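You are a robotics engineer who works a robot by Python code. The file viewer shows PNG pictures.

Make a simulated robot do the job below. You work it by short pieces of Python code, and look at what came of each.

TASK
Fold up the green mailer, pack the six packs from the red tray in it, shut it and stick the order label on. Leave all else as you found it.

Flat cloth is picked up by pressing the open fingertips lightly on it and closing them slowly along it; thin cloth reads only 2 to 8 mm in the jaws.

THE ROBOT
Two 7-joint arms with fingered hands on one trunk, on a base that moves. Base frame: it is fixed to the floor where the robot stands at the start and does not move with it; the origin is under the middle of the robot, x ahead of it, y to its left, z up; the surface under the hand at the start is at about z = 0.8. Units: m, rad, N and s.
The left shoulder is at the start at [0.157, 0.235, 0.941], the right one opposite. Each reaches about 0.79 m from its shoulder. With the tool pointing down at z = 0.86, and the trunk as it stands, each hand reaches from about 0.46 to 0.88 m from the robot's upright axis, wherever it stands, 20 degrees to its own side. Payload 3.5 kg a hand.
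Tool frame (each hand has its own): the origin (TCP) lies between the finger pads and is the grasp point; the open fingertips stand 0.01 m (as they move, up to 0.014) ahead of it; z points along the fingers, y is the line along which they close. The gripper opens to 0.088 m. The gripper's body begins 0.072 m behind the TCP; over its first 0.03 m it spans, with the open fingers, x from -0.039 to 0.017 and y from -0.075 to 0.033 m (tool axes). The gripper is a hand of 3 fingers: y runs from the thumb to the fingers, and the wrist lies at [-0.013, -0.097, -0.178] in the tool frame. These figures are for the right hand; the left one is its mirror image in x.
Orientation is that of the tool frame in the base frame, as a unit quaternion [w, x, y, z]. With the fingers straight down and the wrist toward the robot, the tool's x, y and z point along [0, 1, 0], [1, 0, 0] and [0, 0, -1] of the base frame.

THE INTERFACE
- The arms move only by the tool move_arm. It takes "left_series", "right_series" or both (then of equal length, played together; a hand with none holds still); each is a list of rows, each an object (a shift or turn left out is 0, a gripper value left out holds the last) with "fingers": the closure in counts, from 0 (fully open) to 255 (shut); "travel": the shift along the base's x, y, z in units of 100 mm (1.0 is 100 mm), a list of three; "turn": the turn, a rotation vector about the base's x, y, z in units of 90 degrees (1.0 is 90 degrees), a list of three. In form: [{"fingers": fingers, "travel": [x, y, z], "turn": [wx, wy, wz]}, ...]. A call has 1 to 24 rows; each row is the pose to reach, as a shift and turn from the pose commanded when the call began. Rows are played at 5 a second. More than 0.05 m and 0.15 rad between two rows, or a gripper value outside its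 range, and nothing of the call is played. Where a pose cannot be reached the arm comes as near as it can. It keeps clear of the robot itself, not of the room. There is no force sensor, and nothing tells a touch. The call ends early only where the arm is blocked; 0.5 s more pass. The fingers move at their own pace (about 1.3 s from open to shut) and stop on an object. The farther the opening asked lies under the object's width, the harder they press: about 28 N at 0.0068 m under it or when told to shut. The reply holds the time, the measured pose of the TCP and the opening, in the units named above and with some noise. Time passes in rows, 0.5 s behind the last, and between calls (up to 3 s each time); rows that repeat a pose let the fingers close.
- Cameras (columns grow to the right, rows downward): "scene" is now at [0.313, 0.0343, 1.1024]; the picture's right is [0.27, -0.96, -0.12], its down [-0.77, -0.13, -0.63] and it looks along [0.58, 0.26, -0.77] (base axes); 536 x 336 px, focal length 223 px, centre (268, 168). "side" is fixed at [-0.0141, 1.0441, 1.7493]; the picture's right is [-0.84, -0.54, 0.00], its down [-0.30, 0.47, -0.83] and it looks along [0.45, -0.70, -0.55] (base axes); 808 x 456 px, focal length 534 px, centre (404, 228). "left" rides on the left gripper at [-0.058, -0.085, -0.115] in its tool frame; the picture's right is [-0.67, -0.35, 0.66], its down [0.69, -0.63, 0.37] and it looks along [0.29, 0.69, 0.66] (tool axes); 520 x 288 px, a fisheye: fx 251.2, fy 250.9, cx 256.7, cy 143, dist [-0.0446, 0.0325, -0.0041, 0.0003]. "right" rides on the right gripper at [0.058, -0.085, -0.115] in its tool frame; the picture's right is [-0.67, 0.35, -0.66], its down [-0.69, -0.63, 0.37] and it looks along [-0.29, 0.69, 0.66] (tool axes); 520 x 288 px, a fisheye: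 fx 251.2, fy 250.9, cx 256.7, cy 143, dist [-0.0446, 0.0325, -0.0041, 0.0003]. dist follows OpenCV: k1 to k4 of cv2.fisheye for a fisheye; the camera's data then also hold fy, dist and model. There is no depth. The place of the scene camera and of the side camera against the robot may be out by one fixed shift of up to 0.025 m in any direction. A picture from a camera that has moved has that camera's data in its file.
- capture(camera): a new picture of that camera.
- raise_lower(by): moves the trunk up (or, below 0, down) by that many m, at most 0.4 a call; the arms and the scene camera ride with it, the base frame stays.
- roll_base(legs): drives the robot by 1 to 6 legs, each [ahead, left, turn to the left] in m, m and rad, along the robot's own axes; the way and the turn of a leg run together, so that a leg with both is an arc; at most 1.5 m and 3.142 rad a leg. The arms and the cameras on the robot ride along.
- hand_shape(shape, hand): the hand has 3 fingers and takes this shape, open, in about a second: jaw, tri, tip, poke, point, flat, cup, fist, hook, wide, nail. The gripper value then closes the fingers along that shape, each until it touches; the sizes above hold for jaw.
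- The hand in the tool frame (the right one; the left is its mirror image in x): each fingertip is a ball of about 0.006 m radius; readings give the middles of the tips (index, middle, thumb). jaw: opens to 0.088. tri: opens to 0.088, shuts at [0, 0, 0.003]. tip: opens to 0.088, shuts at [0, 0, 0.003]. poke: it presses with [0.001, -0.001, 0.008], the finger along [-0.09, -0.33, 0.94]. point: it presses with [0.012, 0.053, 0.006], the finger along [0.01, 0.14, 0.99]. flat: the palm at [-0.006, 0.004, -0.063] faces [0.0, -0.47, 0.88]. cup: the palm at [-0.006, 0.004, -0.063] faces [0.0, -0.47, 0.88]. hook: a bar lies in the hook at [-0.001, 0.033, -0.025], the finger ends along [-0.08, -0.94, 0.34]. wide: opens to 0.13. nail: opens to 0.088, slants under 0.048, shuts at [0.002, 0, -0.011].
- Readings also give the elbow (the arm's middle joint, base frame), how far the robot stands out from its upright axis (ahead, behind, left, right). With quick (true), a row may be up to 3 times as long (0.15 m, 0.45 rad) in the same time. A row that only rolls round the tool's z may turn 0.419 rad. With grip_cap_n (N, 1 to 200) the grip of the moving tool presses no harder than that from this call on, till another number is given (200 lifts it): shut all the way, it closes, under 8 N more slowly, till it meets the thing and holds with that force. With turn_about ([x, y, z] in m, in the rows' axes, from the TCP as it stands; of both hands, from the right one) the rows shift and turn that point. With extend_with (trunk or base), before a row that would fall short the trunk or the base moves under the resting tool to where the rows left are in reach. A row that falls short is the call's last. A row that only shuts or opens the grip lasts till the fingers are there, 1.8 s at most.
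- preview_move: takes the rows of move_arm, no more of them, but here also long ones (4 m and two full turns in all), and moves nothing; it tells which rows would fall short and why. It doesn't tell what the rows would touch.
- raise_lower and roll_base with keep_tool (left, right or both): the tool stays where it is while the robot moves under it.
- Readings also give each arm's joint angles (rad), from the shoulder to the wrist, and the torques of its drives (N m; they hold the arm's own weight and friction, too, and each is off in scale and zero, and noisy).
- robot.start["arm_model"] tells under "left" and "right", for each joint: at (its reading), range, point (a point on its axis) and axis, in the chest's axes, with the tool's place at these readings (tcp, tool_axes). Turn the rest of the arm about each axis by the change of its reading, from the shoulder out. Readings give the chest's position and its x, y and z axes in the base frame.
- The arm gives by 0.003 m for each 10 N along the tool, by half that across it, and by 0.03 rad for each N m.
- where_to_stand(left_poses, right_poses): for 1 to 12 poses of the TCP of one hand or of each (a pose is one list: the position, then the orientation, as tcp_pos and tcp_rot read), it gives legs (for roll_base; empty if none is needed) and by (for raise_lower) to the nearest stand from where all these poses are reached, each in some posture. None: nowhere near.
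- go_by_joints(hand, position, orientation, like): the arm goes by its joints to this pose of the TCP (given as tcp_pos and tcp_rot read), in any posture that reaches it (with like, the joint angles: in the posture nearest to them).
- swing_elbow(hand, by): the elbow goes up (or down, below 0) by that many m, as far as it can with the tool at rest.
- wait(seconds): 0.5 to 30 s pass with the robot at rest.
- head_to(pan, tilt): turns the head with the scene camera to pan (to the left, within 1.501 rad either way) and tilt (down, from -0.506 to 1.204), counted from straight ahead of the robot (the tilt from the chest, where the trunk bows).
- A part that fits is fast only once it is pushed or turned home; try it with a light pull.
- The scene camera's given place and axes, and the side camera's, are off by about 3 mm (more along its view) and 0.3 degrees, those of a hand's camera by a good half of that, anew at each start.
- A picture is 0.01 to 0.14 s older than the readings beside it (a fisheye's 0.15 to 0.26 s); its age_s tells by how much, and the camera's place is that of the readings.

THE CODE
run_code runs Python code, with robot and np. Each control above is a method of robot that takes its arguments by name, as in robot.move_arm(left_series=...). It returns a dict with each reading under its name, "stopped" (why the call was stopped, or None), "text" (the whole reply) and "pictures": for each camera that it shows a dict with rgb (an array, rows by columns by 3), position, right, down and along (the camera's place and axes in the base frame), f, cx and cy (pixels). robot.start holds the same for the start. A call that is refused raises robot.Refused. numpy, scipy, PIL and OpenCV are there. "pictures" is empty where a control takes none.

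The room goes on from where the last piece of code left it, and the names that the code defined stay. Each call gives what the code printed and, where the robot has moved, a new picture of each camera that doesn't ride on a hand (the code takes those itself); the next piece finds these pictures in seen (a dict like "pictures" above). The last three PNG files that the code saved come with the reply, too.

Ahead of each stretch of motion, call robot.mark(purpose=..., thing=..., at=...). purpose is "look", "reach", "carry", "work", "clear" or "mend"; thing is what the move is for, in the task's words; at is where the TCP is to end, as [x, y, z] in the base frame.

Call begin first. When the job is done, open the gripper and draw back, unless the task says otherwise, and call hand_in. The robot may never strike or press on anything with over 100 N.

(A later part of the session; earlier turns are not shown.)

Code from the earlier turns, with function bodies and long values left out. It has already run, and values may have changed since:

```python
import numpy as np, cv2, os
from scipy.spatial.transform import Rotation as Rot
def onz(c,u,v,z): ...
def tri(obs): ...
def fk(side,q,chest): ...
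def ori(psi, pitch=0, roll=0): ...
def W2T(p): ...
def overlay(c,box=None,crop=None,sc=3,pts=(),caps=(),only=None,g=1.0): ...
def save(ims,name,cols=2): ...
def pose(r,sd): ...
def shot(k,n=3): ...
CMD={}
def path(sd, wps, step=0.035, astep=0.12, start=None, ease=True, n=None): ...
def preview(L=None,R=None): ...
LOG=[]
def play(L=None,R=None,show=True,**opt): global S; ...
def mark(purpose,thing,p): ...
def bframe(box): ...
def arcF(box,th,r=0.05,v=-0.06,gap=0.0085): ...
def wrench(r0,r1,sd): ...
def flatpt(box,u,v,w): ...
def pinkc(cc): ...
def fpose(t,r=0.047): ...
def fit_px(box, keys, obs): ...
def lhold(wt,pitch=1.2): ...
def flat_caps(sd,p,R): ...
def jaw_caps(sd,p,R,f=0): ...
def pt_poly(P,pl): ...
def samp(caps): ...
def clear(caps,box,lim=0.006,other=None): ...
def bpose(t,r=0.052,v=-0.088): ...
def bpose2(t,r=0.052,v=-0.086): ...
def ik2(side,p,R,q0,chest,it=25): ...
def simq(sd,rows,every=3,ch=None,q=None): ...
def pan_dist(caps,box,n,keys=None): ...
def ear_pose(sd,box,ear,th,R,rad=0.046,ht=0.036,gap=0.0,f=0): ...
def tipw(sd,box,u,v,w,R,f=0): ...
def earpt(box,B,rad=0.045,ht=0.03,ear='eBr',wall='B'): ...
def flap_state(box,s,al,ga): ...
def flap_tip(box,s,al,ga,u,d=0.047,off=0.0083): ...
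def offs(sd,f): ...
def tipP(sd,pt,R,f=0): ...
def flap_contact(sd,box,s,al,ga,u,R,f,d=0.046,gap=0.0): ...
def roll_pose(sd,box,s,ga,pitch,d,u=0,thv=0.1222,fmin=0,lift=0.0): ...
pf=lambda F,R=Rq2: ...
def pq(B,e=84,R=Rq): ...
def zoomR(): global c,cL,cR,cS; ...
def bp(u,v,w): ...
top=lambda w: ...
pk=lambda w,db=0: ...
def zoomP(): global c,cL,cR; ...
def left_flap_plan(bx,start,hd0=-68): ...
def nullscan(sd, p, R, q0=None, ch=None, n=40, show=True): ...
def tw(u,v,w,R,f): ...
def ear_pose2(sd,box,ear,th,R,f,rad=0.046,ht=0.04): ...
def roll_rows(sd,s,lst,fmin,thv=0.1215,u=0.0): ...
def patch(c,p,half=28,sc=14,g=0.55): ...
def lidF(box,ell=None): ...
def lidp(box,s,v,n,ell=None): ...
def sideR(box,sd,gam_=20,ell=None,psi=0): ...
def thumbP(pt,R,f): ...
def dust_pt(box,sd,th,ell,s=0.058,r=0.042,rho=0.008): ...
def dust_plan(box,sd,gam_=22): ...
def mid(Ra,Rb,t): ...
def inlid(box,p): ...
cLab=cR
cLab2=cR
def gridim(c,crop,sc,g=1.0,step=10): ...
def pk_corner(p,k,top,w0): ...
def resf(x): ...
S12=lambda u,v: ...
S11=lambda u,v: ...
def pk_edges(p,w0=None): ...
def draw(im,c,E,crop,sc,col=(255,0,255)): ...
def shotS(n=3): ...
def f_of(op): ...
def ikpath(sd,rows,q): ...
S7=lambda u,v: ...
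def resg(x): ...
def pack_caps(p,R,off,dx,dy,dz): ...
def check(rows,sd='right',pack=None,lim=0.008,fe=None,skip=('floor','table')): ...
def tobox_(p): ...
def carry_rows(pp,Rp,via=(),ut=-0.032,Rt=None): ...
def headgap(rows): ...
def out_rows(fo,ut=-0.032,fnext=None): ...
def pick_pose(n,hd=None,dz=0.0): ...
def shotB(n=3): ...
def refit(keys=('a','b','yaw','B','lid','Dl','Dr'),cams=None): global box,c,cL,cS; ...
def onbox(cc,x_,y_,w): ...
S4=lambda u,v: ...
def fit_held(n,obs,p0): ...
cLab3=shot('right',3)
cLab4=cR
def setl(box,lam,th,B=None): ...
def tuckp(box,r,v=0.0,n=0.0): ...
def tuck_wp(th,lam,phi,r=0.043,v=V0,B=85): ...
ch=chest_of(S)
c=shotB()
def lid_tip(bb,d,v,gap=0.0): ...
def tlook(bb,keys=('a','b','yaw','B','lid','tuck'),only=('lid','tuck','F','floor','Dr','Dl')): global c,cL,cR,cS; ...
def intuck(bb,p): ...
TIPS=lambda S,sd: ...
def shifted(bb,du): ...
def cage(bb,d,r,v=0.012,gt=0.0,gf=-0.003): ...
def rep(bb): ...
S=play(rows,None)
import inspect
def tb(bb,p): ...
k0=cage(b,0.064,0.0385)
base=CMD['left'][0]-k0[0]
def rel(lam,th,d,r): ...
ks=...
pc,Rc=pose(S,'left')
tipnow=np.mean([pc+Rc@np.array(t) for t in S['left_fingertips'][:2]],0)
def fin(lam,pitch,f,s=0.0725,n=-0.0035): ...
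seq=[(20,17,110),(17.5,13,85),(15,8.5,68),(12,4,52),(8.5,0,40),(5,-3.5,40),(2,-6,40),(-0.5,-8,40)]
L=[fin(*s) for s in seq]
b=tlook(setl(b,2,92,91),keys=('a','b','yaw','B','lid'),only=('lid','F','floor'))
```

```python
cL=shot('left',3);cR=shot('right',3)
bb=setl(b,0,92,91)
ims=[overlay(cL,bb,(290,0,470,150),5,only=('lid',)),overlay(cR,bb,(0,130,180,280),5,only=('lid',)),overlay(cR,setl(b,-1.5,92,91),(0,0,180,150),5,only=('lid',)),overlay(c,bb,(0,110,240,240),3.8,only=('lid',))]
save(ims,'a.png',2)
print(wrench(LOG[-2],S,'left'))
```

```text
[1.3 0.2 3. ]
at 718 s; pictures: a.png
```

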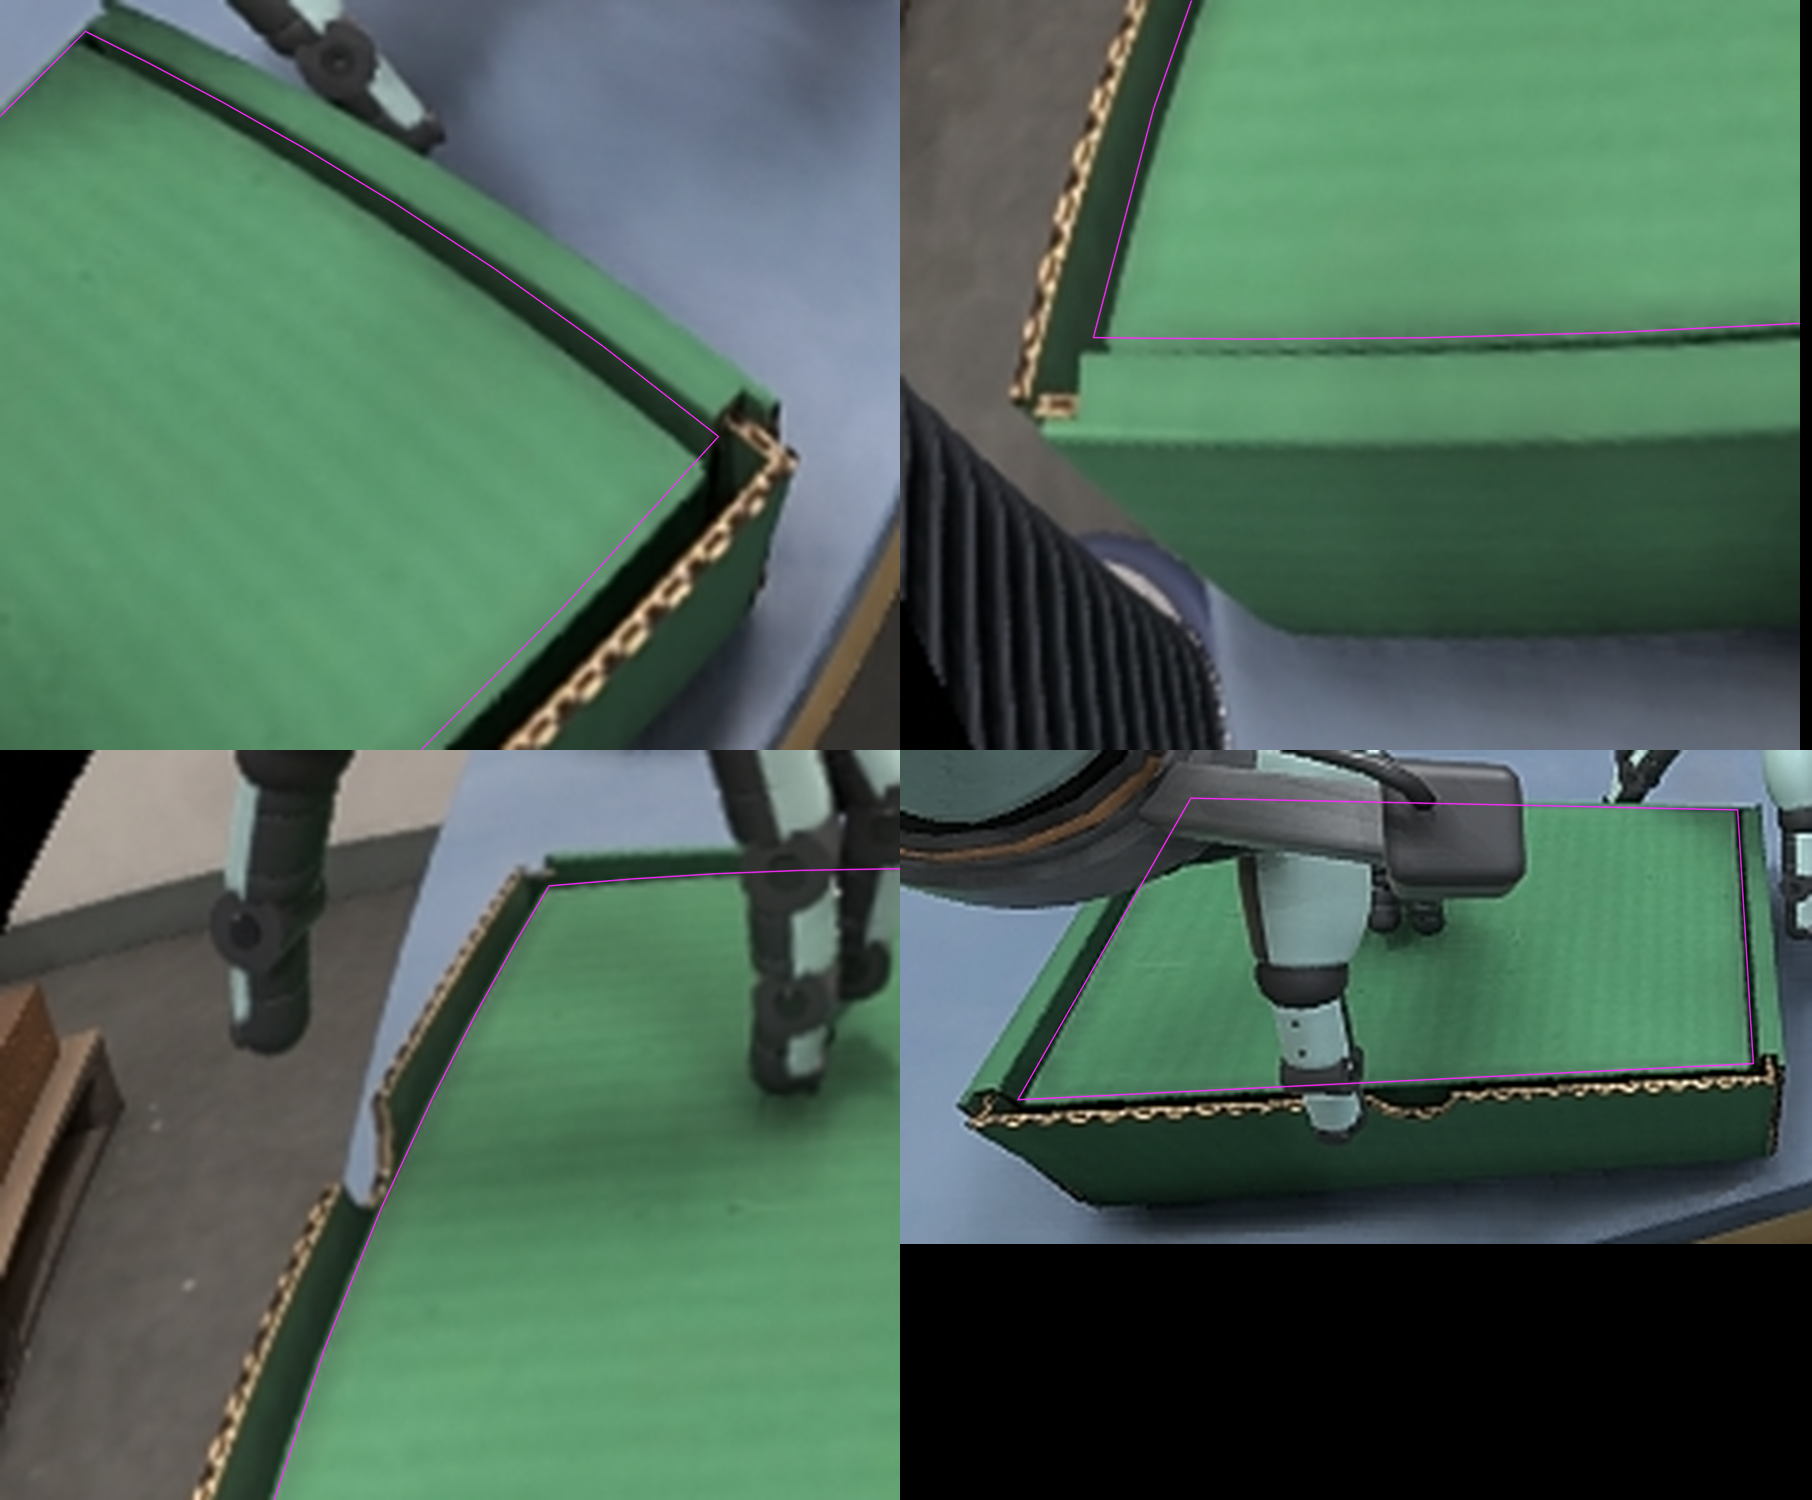

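```python
from PIL import Image
def up(cc,crop,sc):
    im=Image.fromarray(cc['rgb']).crop(crop);return im.resize((int(im.width*sc),int(im.height*sc)),Image.LANCZOS)
ims=[up(x,(0,0,520,288),1.8) for x in (cLab,cLab2,cLab3,cLab4)]
save(ims,'a.png',2)
cs=shotS();cS=shot('side')
save([up(cs,(195,30,275,100),11),up(cS,(350,195,430,265),11)],'b.png',2)
```

```text
at 718 s; pictures: a.png, b.png
```

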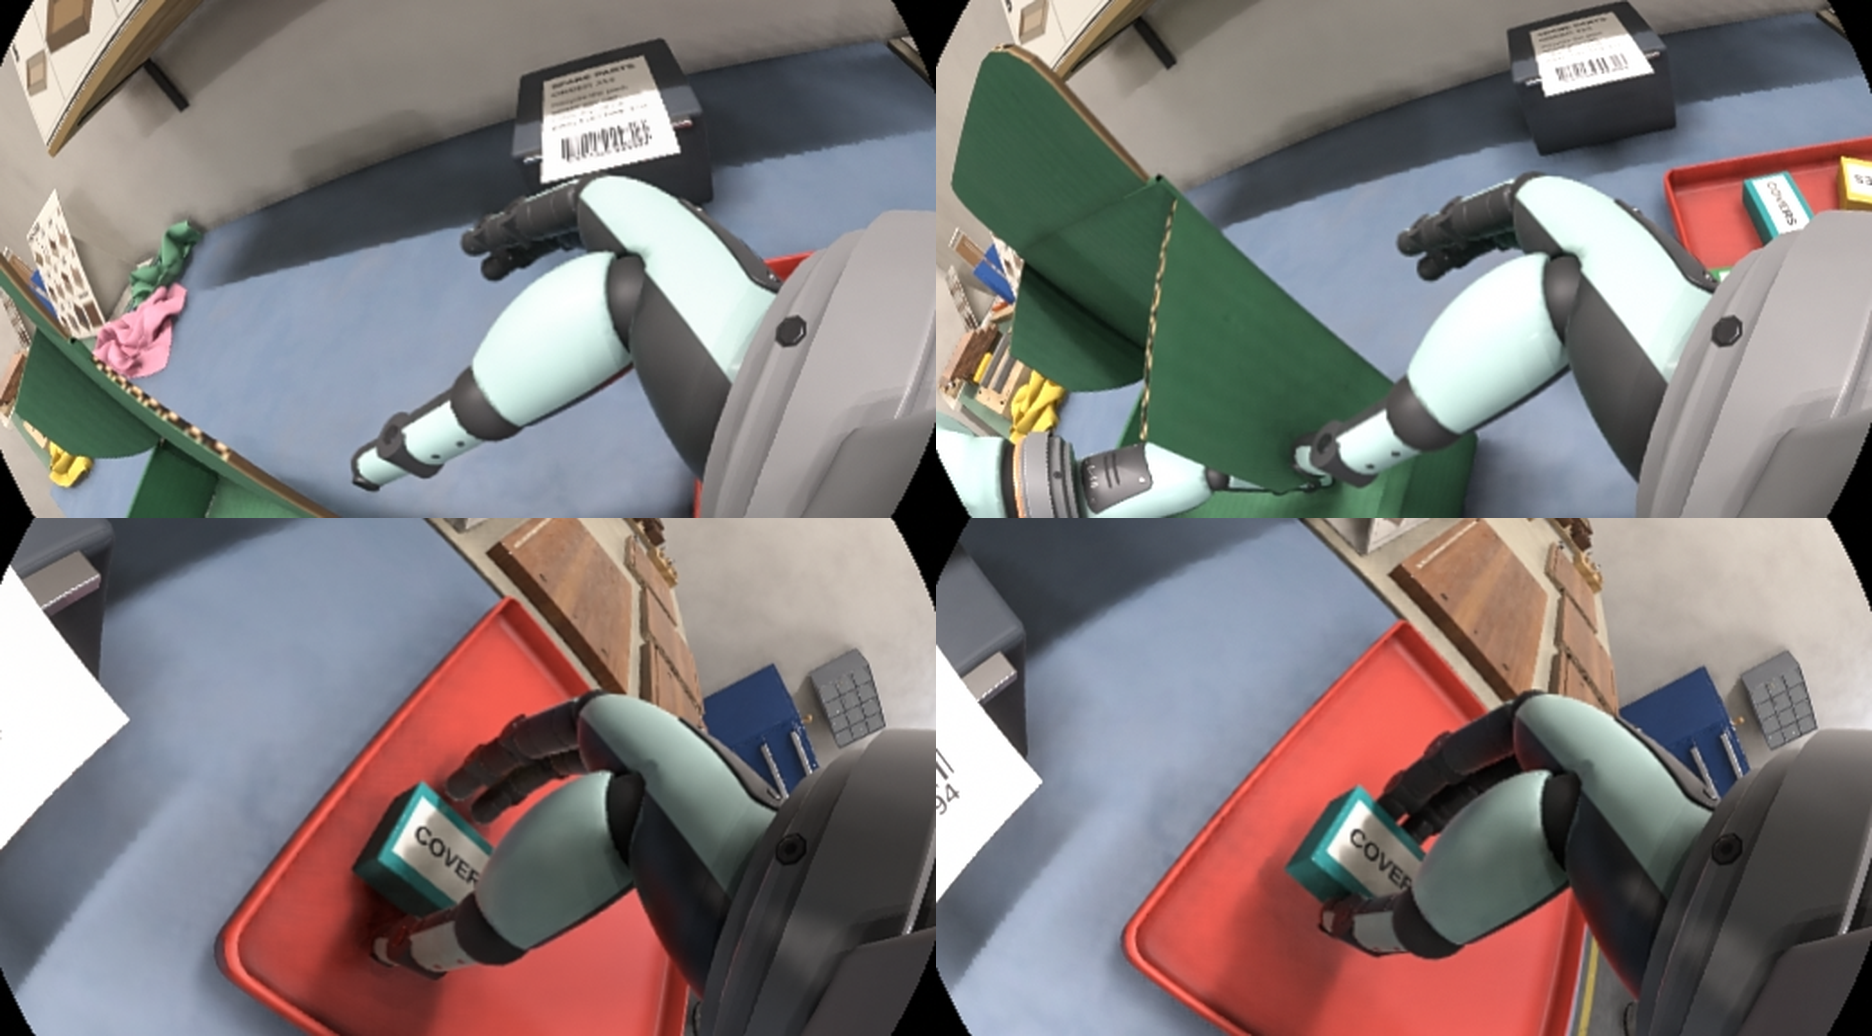

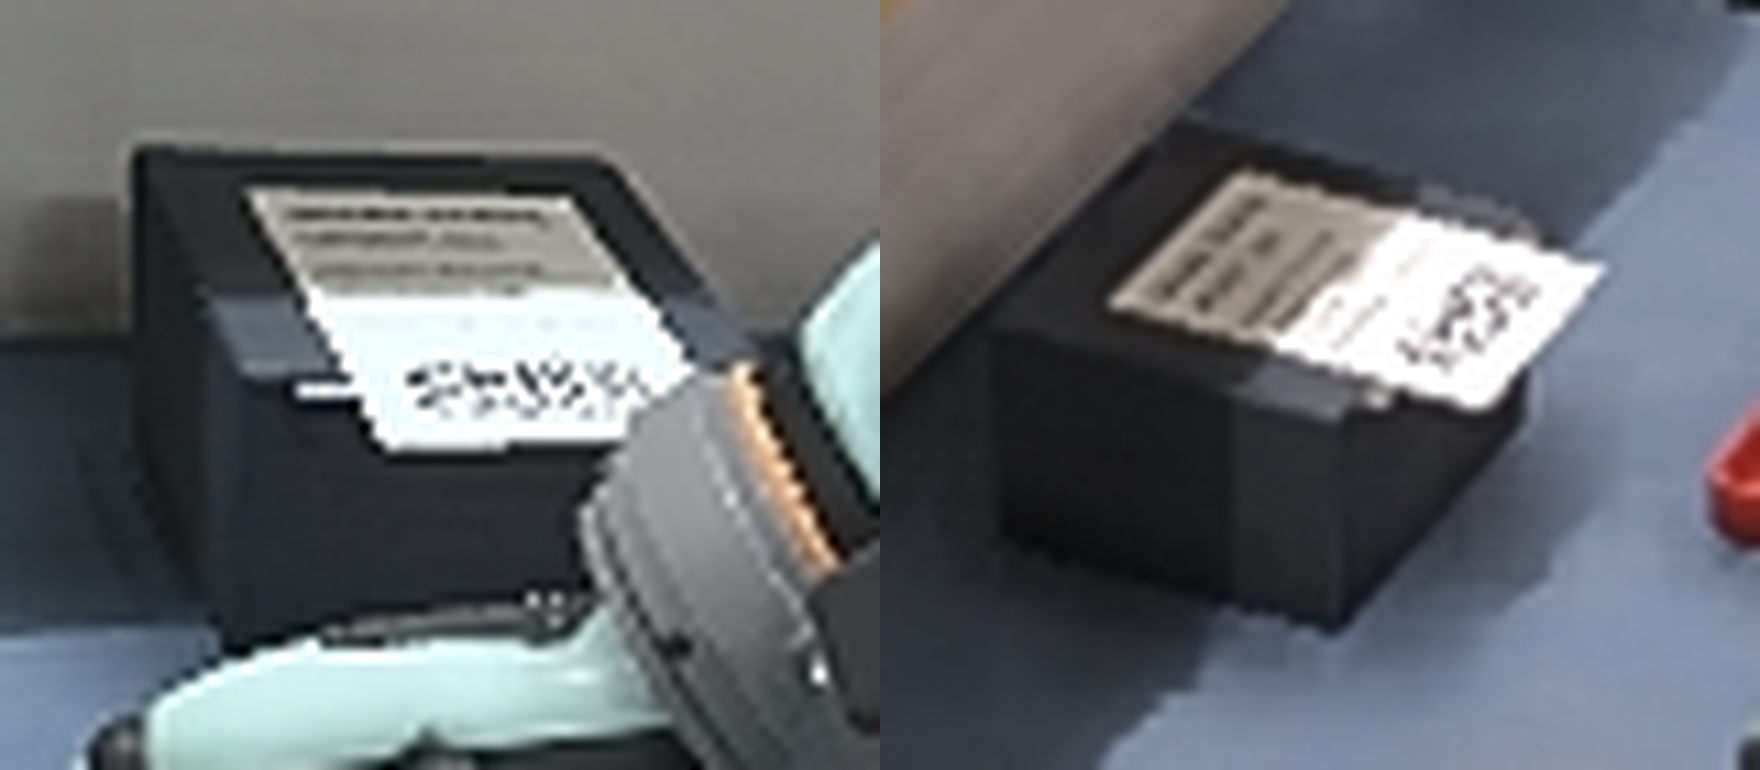

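```python
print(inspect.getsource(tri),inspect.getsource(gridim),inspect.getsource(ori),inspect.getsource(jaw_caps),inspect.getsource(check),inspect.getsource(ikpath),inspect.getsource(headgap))
ims=[gridim(cLab,(275,15,405,115),7,10),gridim(cLab2,(305,0,420,80),7,10),gridim(cLab3,(0,15,100,135),6,10),gridim(cLab4,(0,55,100,175),6,10)]
save(ims,'a.png',2)
```

```text
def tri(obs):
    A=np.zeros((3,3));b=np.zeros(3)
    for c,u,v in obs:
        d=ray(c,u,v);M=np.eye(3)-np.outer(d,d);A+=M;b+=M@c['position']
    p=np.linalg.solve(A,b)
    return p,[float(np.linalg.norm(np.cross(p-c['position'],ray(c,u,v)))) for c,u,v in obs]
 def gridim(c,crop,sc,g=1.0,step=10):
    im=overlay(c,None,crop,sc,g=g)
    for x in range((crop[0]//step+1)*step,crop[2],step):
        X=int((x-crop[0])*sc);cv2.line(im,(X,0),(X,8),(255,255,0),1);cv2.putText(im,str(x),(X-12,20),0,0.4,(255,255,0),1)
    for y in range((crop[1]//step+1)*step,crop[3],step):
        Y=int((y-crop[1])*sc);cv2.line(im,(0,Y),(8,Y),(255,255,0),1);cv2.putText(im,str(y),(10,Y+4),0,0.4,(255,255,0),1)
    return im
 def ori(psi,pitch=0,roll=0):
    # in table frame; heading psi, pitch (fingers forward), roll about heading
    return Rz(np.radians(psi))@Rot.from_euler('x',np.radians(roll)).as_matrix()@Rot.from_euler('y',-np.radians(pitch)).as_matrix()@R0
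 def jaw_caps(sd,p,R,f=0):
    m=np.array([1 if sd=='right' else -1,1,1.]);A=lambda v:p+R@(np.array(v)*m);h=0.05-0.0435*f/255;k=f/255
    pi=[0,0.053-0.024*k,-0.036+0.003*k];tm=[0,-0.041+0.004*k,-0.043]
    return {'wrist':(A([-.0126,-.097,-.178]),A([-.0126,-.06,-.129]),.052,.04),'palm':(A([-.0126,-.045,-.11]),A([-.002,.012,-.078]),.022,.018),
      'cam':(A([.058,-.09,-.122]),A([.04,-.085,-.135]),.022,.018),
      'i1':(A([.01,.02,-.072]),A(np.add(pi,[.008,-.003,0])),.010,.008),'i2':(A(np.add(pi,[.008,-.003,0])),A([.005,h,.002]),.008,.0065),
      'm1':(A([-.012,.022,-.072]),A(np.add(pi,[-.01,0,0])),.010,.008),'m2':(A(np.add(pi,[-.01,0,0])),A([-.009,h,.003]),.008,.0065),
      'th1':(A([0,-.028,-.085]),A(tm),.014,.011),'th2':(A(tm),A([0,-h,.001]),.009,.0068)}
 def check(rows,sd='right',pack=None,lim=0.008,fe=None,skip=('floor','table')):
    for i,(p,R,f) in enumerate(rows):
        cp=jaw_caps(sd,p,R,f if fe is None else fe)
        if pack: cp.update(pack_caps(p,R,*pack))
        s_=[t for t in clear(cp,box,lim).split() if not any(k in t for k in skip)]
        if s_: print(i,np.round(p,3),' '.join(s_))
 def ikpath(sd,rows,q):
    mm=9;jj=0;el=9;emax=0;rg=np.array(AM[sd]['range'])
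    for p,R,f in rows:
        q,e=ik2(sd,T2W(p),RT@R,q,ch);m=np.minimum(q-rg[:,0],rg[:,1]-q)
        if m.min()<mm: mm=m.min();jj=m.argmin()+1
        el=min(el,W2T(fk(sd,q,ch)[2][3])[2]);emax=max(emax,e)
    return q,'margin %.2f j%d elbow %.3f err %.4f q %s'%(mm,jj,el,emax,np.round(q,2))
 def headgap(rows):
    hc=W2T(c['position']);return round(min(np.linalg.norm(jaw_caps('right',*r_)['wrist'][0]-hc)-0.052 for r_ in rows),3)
at 718 s; pictures: a.png
```

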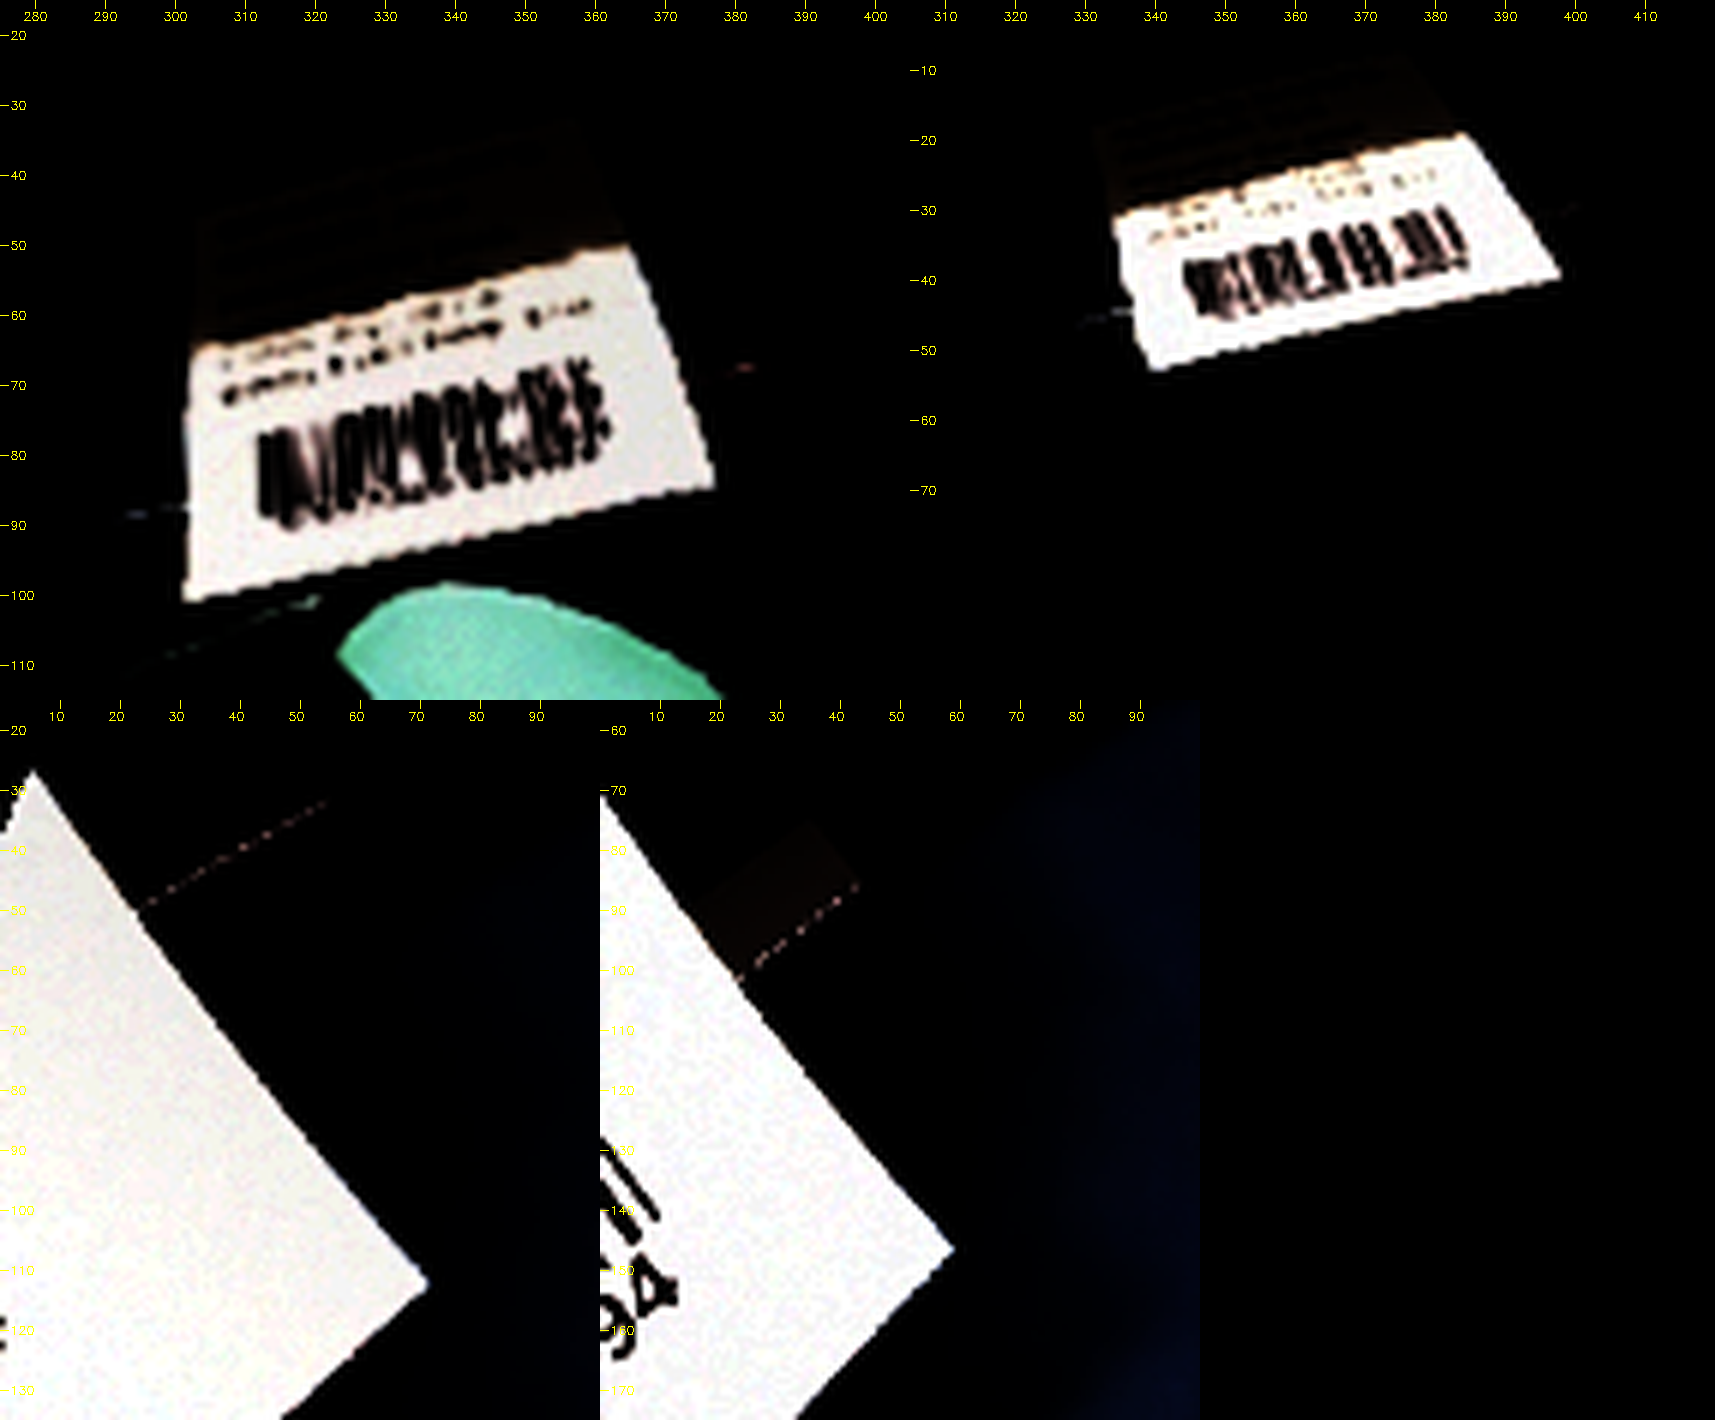

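```python
h=0.5
O={'nL':[(cLab,300.8,101.3),(cLab2,339.3,53.2),(cS,404.5,232.3),(cs,230,71.1)],
'nR':[(cLab,377.3,84.8),(cLab2,398.3,39.8),(cLab3,71.8,112.2),(cLab4,59.2,146.5),(cS,416.1,219.1)],
'fL':[(cLab,302.5,46),(cLab2,331,18),(cS,370.5,222.3),(cs,217.3,47.1)],
'fR':[(cLab,357.5,31),(cLab2,375.5,6.8),(cS,383.2,210.6),(cs,246.8,48)],
'barR':[(cLab3,55,32),(cLab4,43.5,85.7),(cLab,384,67)],
'barX':[(cLab3,22.5,50),(cLab4,22.7,101.8),(cLab,372.5,69.5)]}
LC={}
for k,o_ in O.items():
    p,e=tri([(c_,u-h,v-h) for c_,u,v in o_]);LC[k]=W2T(p);print(k,LC[k].round(4),np.round(np.array(e)*1000,1))
for k in ('nL','nR','fL','fR'):
    print(k,[W2T(onz(c_,u-h,v-h,0.8+0.0745)).round(4)[:2].tolist() for c_,u,v in O[k]])
p,e=tri([(c_,u-h,v-h) for c_,u,v in O['nR'][:4]]);print(W2T(p).round(4),e)
print(S['right_joint angles'],S['left_joint angles'])
```

```text
nL [ 0.3248 -0.2626  0.0729] [0.9 0.3 1.  1. ]
nR [ 0.3211 -0.3378  0.0759] [0.9 0.7 0.5 0.9 2.6]
fL [ 0.4403 -0.2631  0.0742] [1.  0.7 1.4 0.1]
fR [ 0.4376 -0.3392  0.0753] [0.4 1.2 0.8 0.8]
barR [ 0.3458 -0.3501  0.0744] [0.5 1.  1.5]
barX [ 0.3449 -0.3382  0.0755] [0.3 0.6 0.8]
nL [[0.3228, -0.2623], [0.3217, -0.2631], [0.3249, -0.2616], [0.3195, -0.2614]]
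nR [[0.3216, -0.3385], [0.3223, -0.338], [0.3211, -0.3382], [0.3207, -0.3376], [0.325, -0.3425]]
fL [[0.438, -0.2627], [0.4376, -0.2634], [0.4416, -0.2647], [0.4398, -0.2629]]
fR [[0.4393, -0.3396], [0.4391, -0.3382], [0.4391, -0.3417], [0.4379, -0.3399]]
[ 0.3207 -0.3378  0.0753] [0.0005650473594436525, 0.0002555715851004749, 0.0001099739301531159, 0.0004153778835711257]
[1.986, 1.262, -1.443, 1.648, 2.522, -0.963, 0.298] [2.241, 0.93, -1.302, 1.974, 1.986, -1.782, 1.922]
at 718 s; pictures: none, as the robot has not moved
```

```python
box=b=setl(dict(b,a=0.106,b=-0.084,yaw=-11.85),-1.5,92,91)
o,Rb=bframe(b)
def labR(psi,tilt):  # turn about the label's normal, then tilt down about its cross axis
    return Rot.from_euler('y',np.radians(tilt)).as_matrix()@ori(psi,90)
Rg=labR(0,34);print(np.round(Rg,2))
mt=np.array([0.3348,-0.3005,0.078])
def from_mid(m,R): return m-R@np.array([-0.001,0,0.003])
pg=from_mid(mt,Rg);print(pg)
p0,R0_=CMD['right']
pre=pg+[-0.035,0,0.006]
W=[(p0+Rb@np.array([0.012,-0.012,0.012]),R0_,0,0.015),(np.array([0.215,-0.25,0.10]),mid(R0_,Rg,0.4),60),(np.array([0.275,-0.295,0.098]),mid(R0_,Rg,0.88),130),(pre,Rg,150,0.02)]
Rr=path('right',W);print(len(Rr))
check(Rr,'right',lim=0.02)
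for i,(p,R,f) in enumerate(Rr+[(pg,Rg,150)]):
    cp=jaw_caps('right',p,R,f);print(i,p.round(3),'wrist',cp['wrist'][0].round(3),'cam',cp['cam'][0].round(3),round(f))
q,s=ikpath('right',Rr+[(pg,Rg,150)],np.array(S['right_joint angles']));print(s,W2T(fk('right',q,ch)[2][3]).round(3))
```

```text
[[ 0.    0.56  0.83]
 [ 1.    0.    0.  ]
 [ 0.    0.83 -0.56]]
[ 0.3323 -0.2995  0.0797]
15
0 [ 0.138 -0.183  0.044] i1-B:15 i1-lid:16 i2-B:-1 i2-lid:7 m2-B:9 th1-Sr:14 th1-Tr:14 th2-eBr:14 th2-Sr:9 th2-Tr:12 th2-Ir:17
1 [ 0.144 -0.192  0.052] i2-B:7 i2-lid:12 m2-B:16 th2-Sr:17 th2-Tr:19
13 [ 0.291 -0.299  0.09 ] cam-Sr:19 cam-Tr:20
14 [ 0.297 -0.3    0.086] cam-B:15 cam-eBr:15 cam-Sr:11 cam-Tr:12 cam-Ir:19
0 [ 0.138 -0.183  0.044] wrist [ 0.134 -0.322  0.192] cam [ 0.079 -0.252  0.179] 0
1 [ 0.144 -0.192  0.052] wrist [ 0.14  -0.331  0.2  ] cam [ 0.085 -0.261  0.187] 0
2 [ 0.154 -0.203  0.062] wrist [ 0.13  -0.341  0.21 ] cam [ 0.081 -0.267  0.192] 11
3 [ 0.169 -0.216  0.075] wrist [ 0.12  -0.349  0.221] cam [ 0.079 -0.272  0.198] 23
4 [ 0.185 -0.228  0.087] wrist [ 0.114 -0.355  0.228] cam [ 0.08  -0.276  0.202] 35
5 [ 0.201 -0.24   0.096] wrist [ 0.108 -0.359  0.231] cam [ 0.083 -0.278  0.201] 48
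6 [ 0.215 -0.25   0.1  ] wrist [ 0.101 -0.361  0.226] cam [ 0.086 -0.278  0.194] 60
7 [ 0.226 -0.259  0.1  ] wrist [ 0.093 -0.36   0.216] cam [ 0.087 -0.276  0.182] 72
8 [ 0.236 -0.269  0.1  ] wrist [ 0.086 -0.357  0.204] cam [ 0.089 -0.274  0.169] 84
9 [ 0.245 -0.277  0.1  ] wrist [ 0.08  -0.353  0.19 ] cam [ 0.093 -0.27   0.155] 96
10 [ 0.255 -0.285  0.099] wrist [ 0.077 -0.346  0.174] cam [ 0.099 -0.266  0.14 ] 108
11 [ 0.265 -0.291  0.099] wrist [ 0.077 -0.338  0.157] cam [ 0.108 -0.26   0.125] 120
12 [ 0.278 -0.296  0.097] wrist [ 0.081 -0.328  0.139] cam [ 0.122 -0.252  0.109] 133
13 [ 0.291 -0.299  0.09 ] wrist [ 0.091 -0.317  0.116] cam [ 0.138 -0.245  0.089] 145
14 [ 0.297 -0.3    0.086] wrist [ 0.096 -0.312  0.105] cam [ 0.146 -0.242  0.079] 150
15 [ 0.332 -0.3    0.08 ] wrist [ 0.131 -0.312  0.099] cam [ 0.181 -0.242  0.073] 150
margin 0.29 j5 elbow 0.143 err 0.0001 q [ 1.7   1.17 -1.31  1.63  0.07 -1.02  2.09] [-0.078 -0.505  0.143]
at 718 s; pictures: none, as the robot has not moved
```

```python
pre=pg+[-0.032,-0.004,0.010]
W=[(p0+Rb@np.array([0.012,-0.012,0.012]),R0_,0,0.015),(np.array([0.215,-0.255,0.10]),mid(R0_,Rg,0.4),60),(np.array([0.275,-0.303,0.10]),mid(R0_,Rg,0.88),130),(pre,Rg,150,0.02)]
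Rr=path('right',W);print(len(Rr))
check(Rr[2:],'right',lim=0.02)
q=simq('right',Rr,1)
pl,Rl=CMD['left']
L=[(pl+[0,0,0.004],Rl,40),(pl+[0,0,0.009],Rl,40),(pl+[0,0,0.014],Rl,40),(pl+[0,0,0.017],Rl,40)]
x=preview(L,Rr)
```

```text
15
12 [ 0.3   -0.304  0.09 ] cam-eBr:20 cam-Sr:16 cam-Tr:17
0 [ 0.138 -0.183  0.044] 0.0001 [ 1.98  1.25 -1.44  1.62  2.54 -0.98  0.29] [[-0.086, -0.507, 0.205], [0.134, -0.322, 0.192]]
1 [ 0.144 -0.192  0.052] 0.0 [ 1.98  1.26 -1.43  1.58  2.57 -1.02  0.27] [[-0.087, -0.508, 0.206], [0.14, -0.331, 0.2]]
2 [ 0.154 -0.204  0.062] 0.0 [ 2.01  1.31 -1.44  1.63  2.48 -0.94  0.3 ] [[-0.097, -0.517, 0.214], [0.13, -0.341, 0.21]]
3 [ 0.169 -0.217  0.075] 0.0 [ 2.04  1.35 -1.46  1.66  2.36 -0.85  0.34] [[-0.108, -0.525, 0.221], [0.12, -0.35, 0.22]]
4 [ 0.185 -0.231  0.087] 0.0 [ 2.07  1.39 -1.48  1.69  2.23 -0.77  0.39] [[-0.116, -0.531, 0.227], [0.114, -0.358, 0.228]]
5 [ 0.201 -0.244  0.096] 0.0 [ 2.1   1.41 -1.52  1.71  2.06 -0.68  0.47] [[-0.123, -0.535, 0.232], [0.108, -0.364, 0.231]]
6 [ 0.215 -0.255  0.1  ] 0.0001 [ 2.13  1.44 -1.57  1.74  1.83 -0.57  0.62] [[-0.129, -0.538, 0.236], [0.101, -0.366, 0.226]]
7 [ 0.226 -0.266  0.1  ] 0.0 [ 2.15  1.46 -1.62  1.79  1.49 -0.5   0.88] [[-0.134, -0.541, 0.238], [0.093, -0.366, 0.216]]
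8 [ 0.236 -0.277  0.1  ] 0.0 [ 2.1   1.47 -1.59  1.83  1.12 -0.5   1.2 ] [[-0.136, -0.546, 0.231], [0.085, -0.365, 0.204]]
9 [ 0.245 -0.287  0.1  ] 0.0001 [ 2.    1.48 -1.5   1.87  0.82 -0.58  1.47] [[-0.136, -0.55, 0.219], [0.079, -0.362, 0.19]]
10 [ 0.254 -0.295  0.1  ] 0.0001 [ 1.9   1.46 -1.42  1.89  0.6  -0.69  1.68] [[-0.133, -0.552, 0.205], [0.076, -0.357, 0.175]]
11 [ 0.265 -0.301  0.1  ] 0.0001 [ 1.82  1.43 -1.35  1.9   0.43 -0.82  1.84] [[-0.126, -0.549, 0.19], [0.076, -0.348, 0.159]]
12 [ 0.278 -0.303  0.1  ] 0.0 [ 1.76  1.37 -1.31  1.88  0.3  -0.95  1.96] [[-0.115, -0.542, 0.175], [0.082, -0.335, 0.141]]
13 [ 0.293 -0.303  0.093] 0.0 [ 1.71  1.29 -1.29  1.83  0.18 -1.06  2.05] [[-0.1, -0.531, 0.157], [0.093, -0.322, 0.119]]
14 [ 0.3   -0.304  0.09 ] 0.0 [ 1.69  1.25 -1.28  1.8   0.14 -1.11  2.08] [[-0.094, -0.525, 0.149], [0.099, -0.316, 0.109]]
PREVIEW 15 every row is in reach
left fingertips at the last pose, as now bent (base frame): [[0.469, 0.106, 0.885], [0.472, 0.12, 0.885], [0.383, 0.119, 0.898]]
right fingertips at the last pose, as now bent (base frame): [[0.72, -0.089, 0.929], [0.723, -0.103, 0.928], [0.665, -0.101, 0.847]]
at 718 s; pictures: scene, side
```

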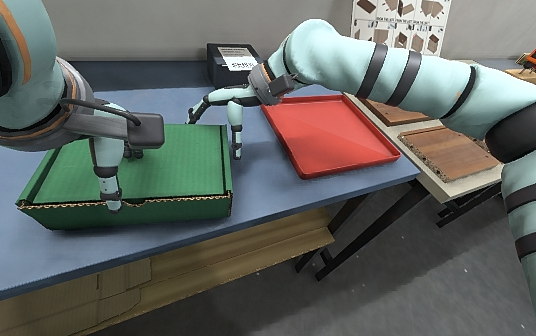

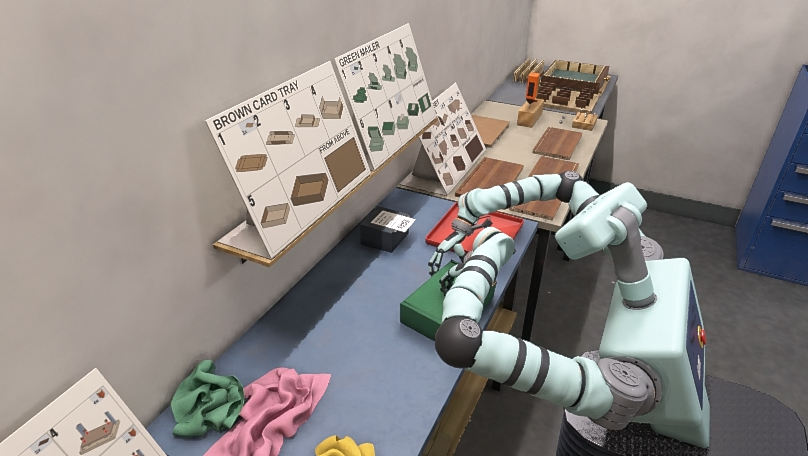

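```python
mark('reach','order label',Rr[-1][0])
play(L,Rr)
cL=shot('left',3);cR=shot('right',3);c=shotB();cS=shot('side')
bb=setl(b,0,92,91)
def labE(): return [(LC[a],LC[b_]) for a,b_ in (('nL','nR'),('nR','fR'),('fR','fL'),('fL','nL'))]
save([overlay(cL,bb,None,1.8,only=('lid','F')),overlay(c,bb,(0,30,330,260),2.8,only=('lid','F')),up(cR,(0,0,520,288),1.8),overlay(cS,bb,(360,190,540,360),4,only=('lid',))],'a.png',2)
```

```text
t 721.6 stopped None
left p [ 0.0628 -0.0611  0.0955] err [0.5 2.  0.8] rot [ 0.1 -0.1 -0.1] w 0.0748 jaw elb [-0.046  0.249  0.262]
   tips [[0.1024, -0.0745, 0.087], [0.106, -0.0609, 0.0855], [0.0198, -0.0521, 0.1003]] loc [[-0.0051, 0.0423, 0.0027], [0.009, 0.0432, 0.0041], [0.0001, -0.0442, 0.0013]]
   q [2.288, 0.934, -1.295, 1.944, 2.056, -1.81, 1.908] tq [12.25, 2.79, 5.13, -1.89, -0.31, 0.02, 0.03]
right p [ 0.3015 -0.3049  0.0894] err [ 1.1 -1.4 -0.3] rot [ 0.3 -0.1 -0.2] w 0.0343 jaw elb [-0.097 -0.525  0.146]
   tips [[0.3166, -0.2997, 0.1066], [0.3177, -0.3143, 0.1071], [0.2906, -0.3045, 0.0691]] loc [[0.0053, 0.0227, 0.003], [-0.0093, 0.0238, 0.0036], [0.0002, -0.0229, 0.0023]]
   q [1.691, 1.278, -1.271, 1.822, 0.152, -1.119, 2.08] tq [11.27, 5.09, 5.66, -0.16, -0.44, -0.39, 0.1]
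EXTRA ["left joints allow a turn about the tool's z of: [1.92, -1.222]", "right joints allow a turn about the tool's z of: [2.443, -5.236]"]
at 722 s; pictures: scene, side, a.png
```

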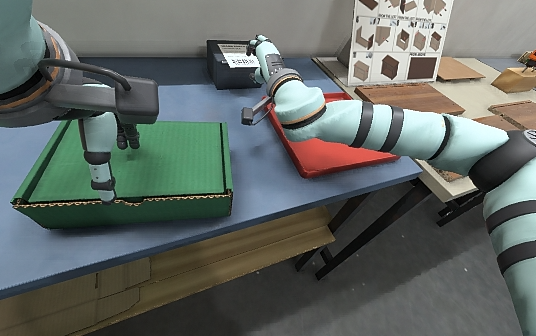

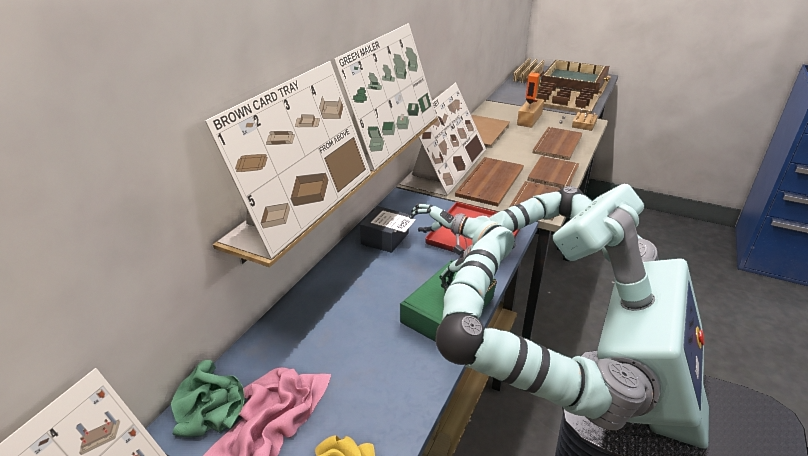

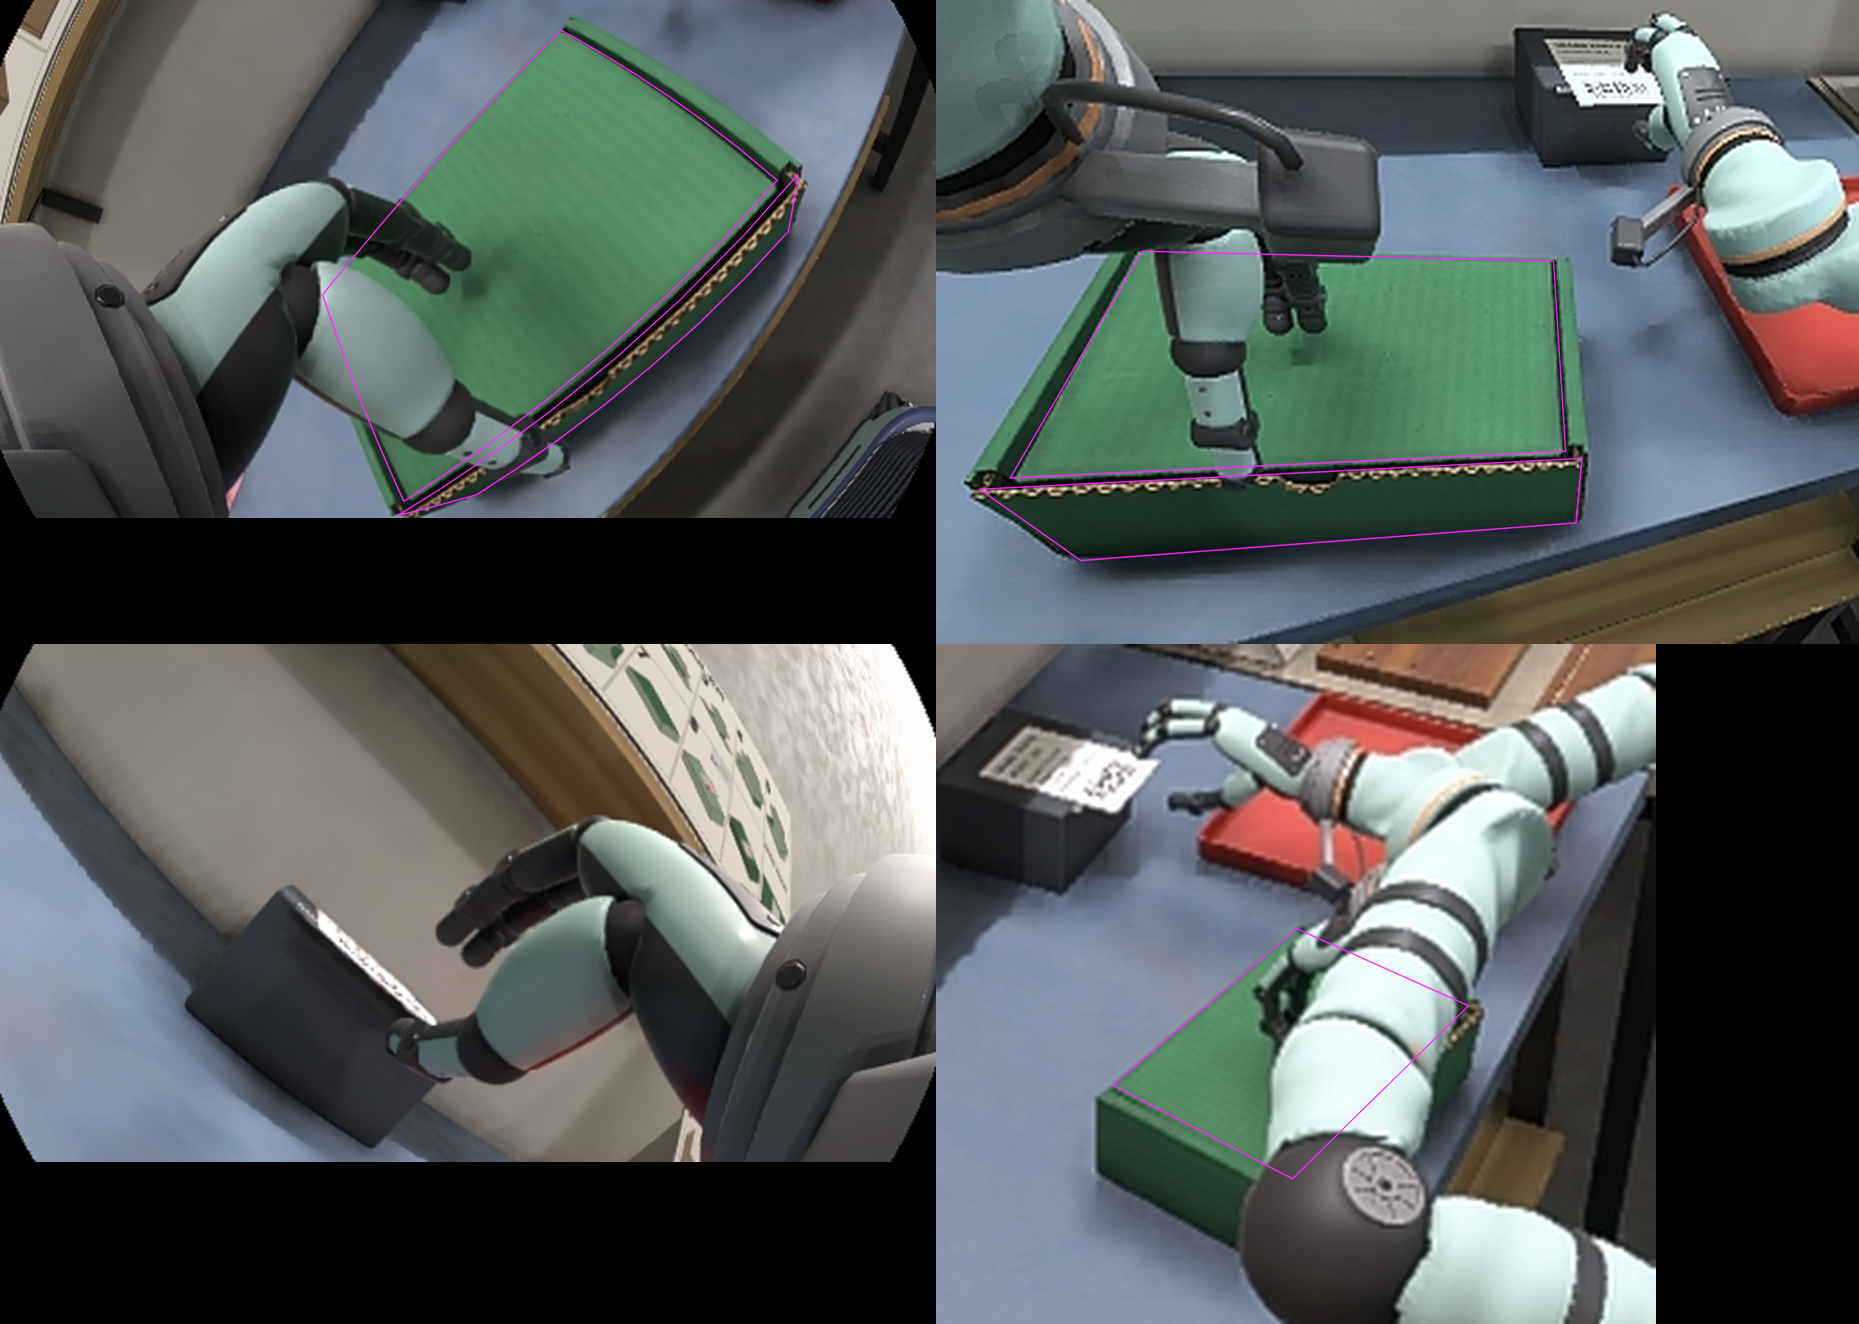

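```python
LM=np.array([[0.3222,-0.2627,0.0745],[0.3214,-0.3381,0.0745],[0.438,-0.339,0.0745],[0.4388,-0.2635,0.0745]])
E=[(LM[i],LM[(i+1)%4]) for i in range(4)]
crop=(130,110,290,260);sc=6
im=draw(overlay(cR,None,crop,sc),cR,E,crop,sc)
im2=overlay(cR,None,crop,sc)
save([im,im2],'a.png',2)
```

```text
at 722 s; pictures: a.png
```

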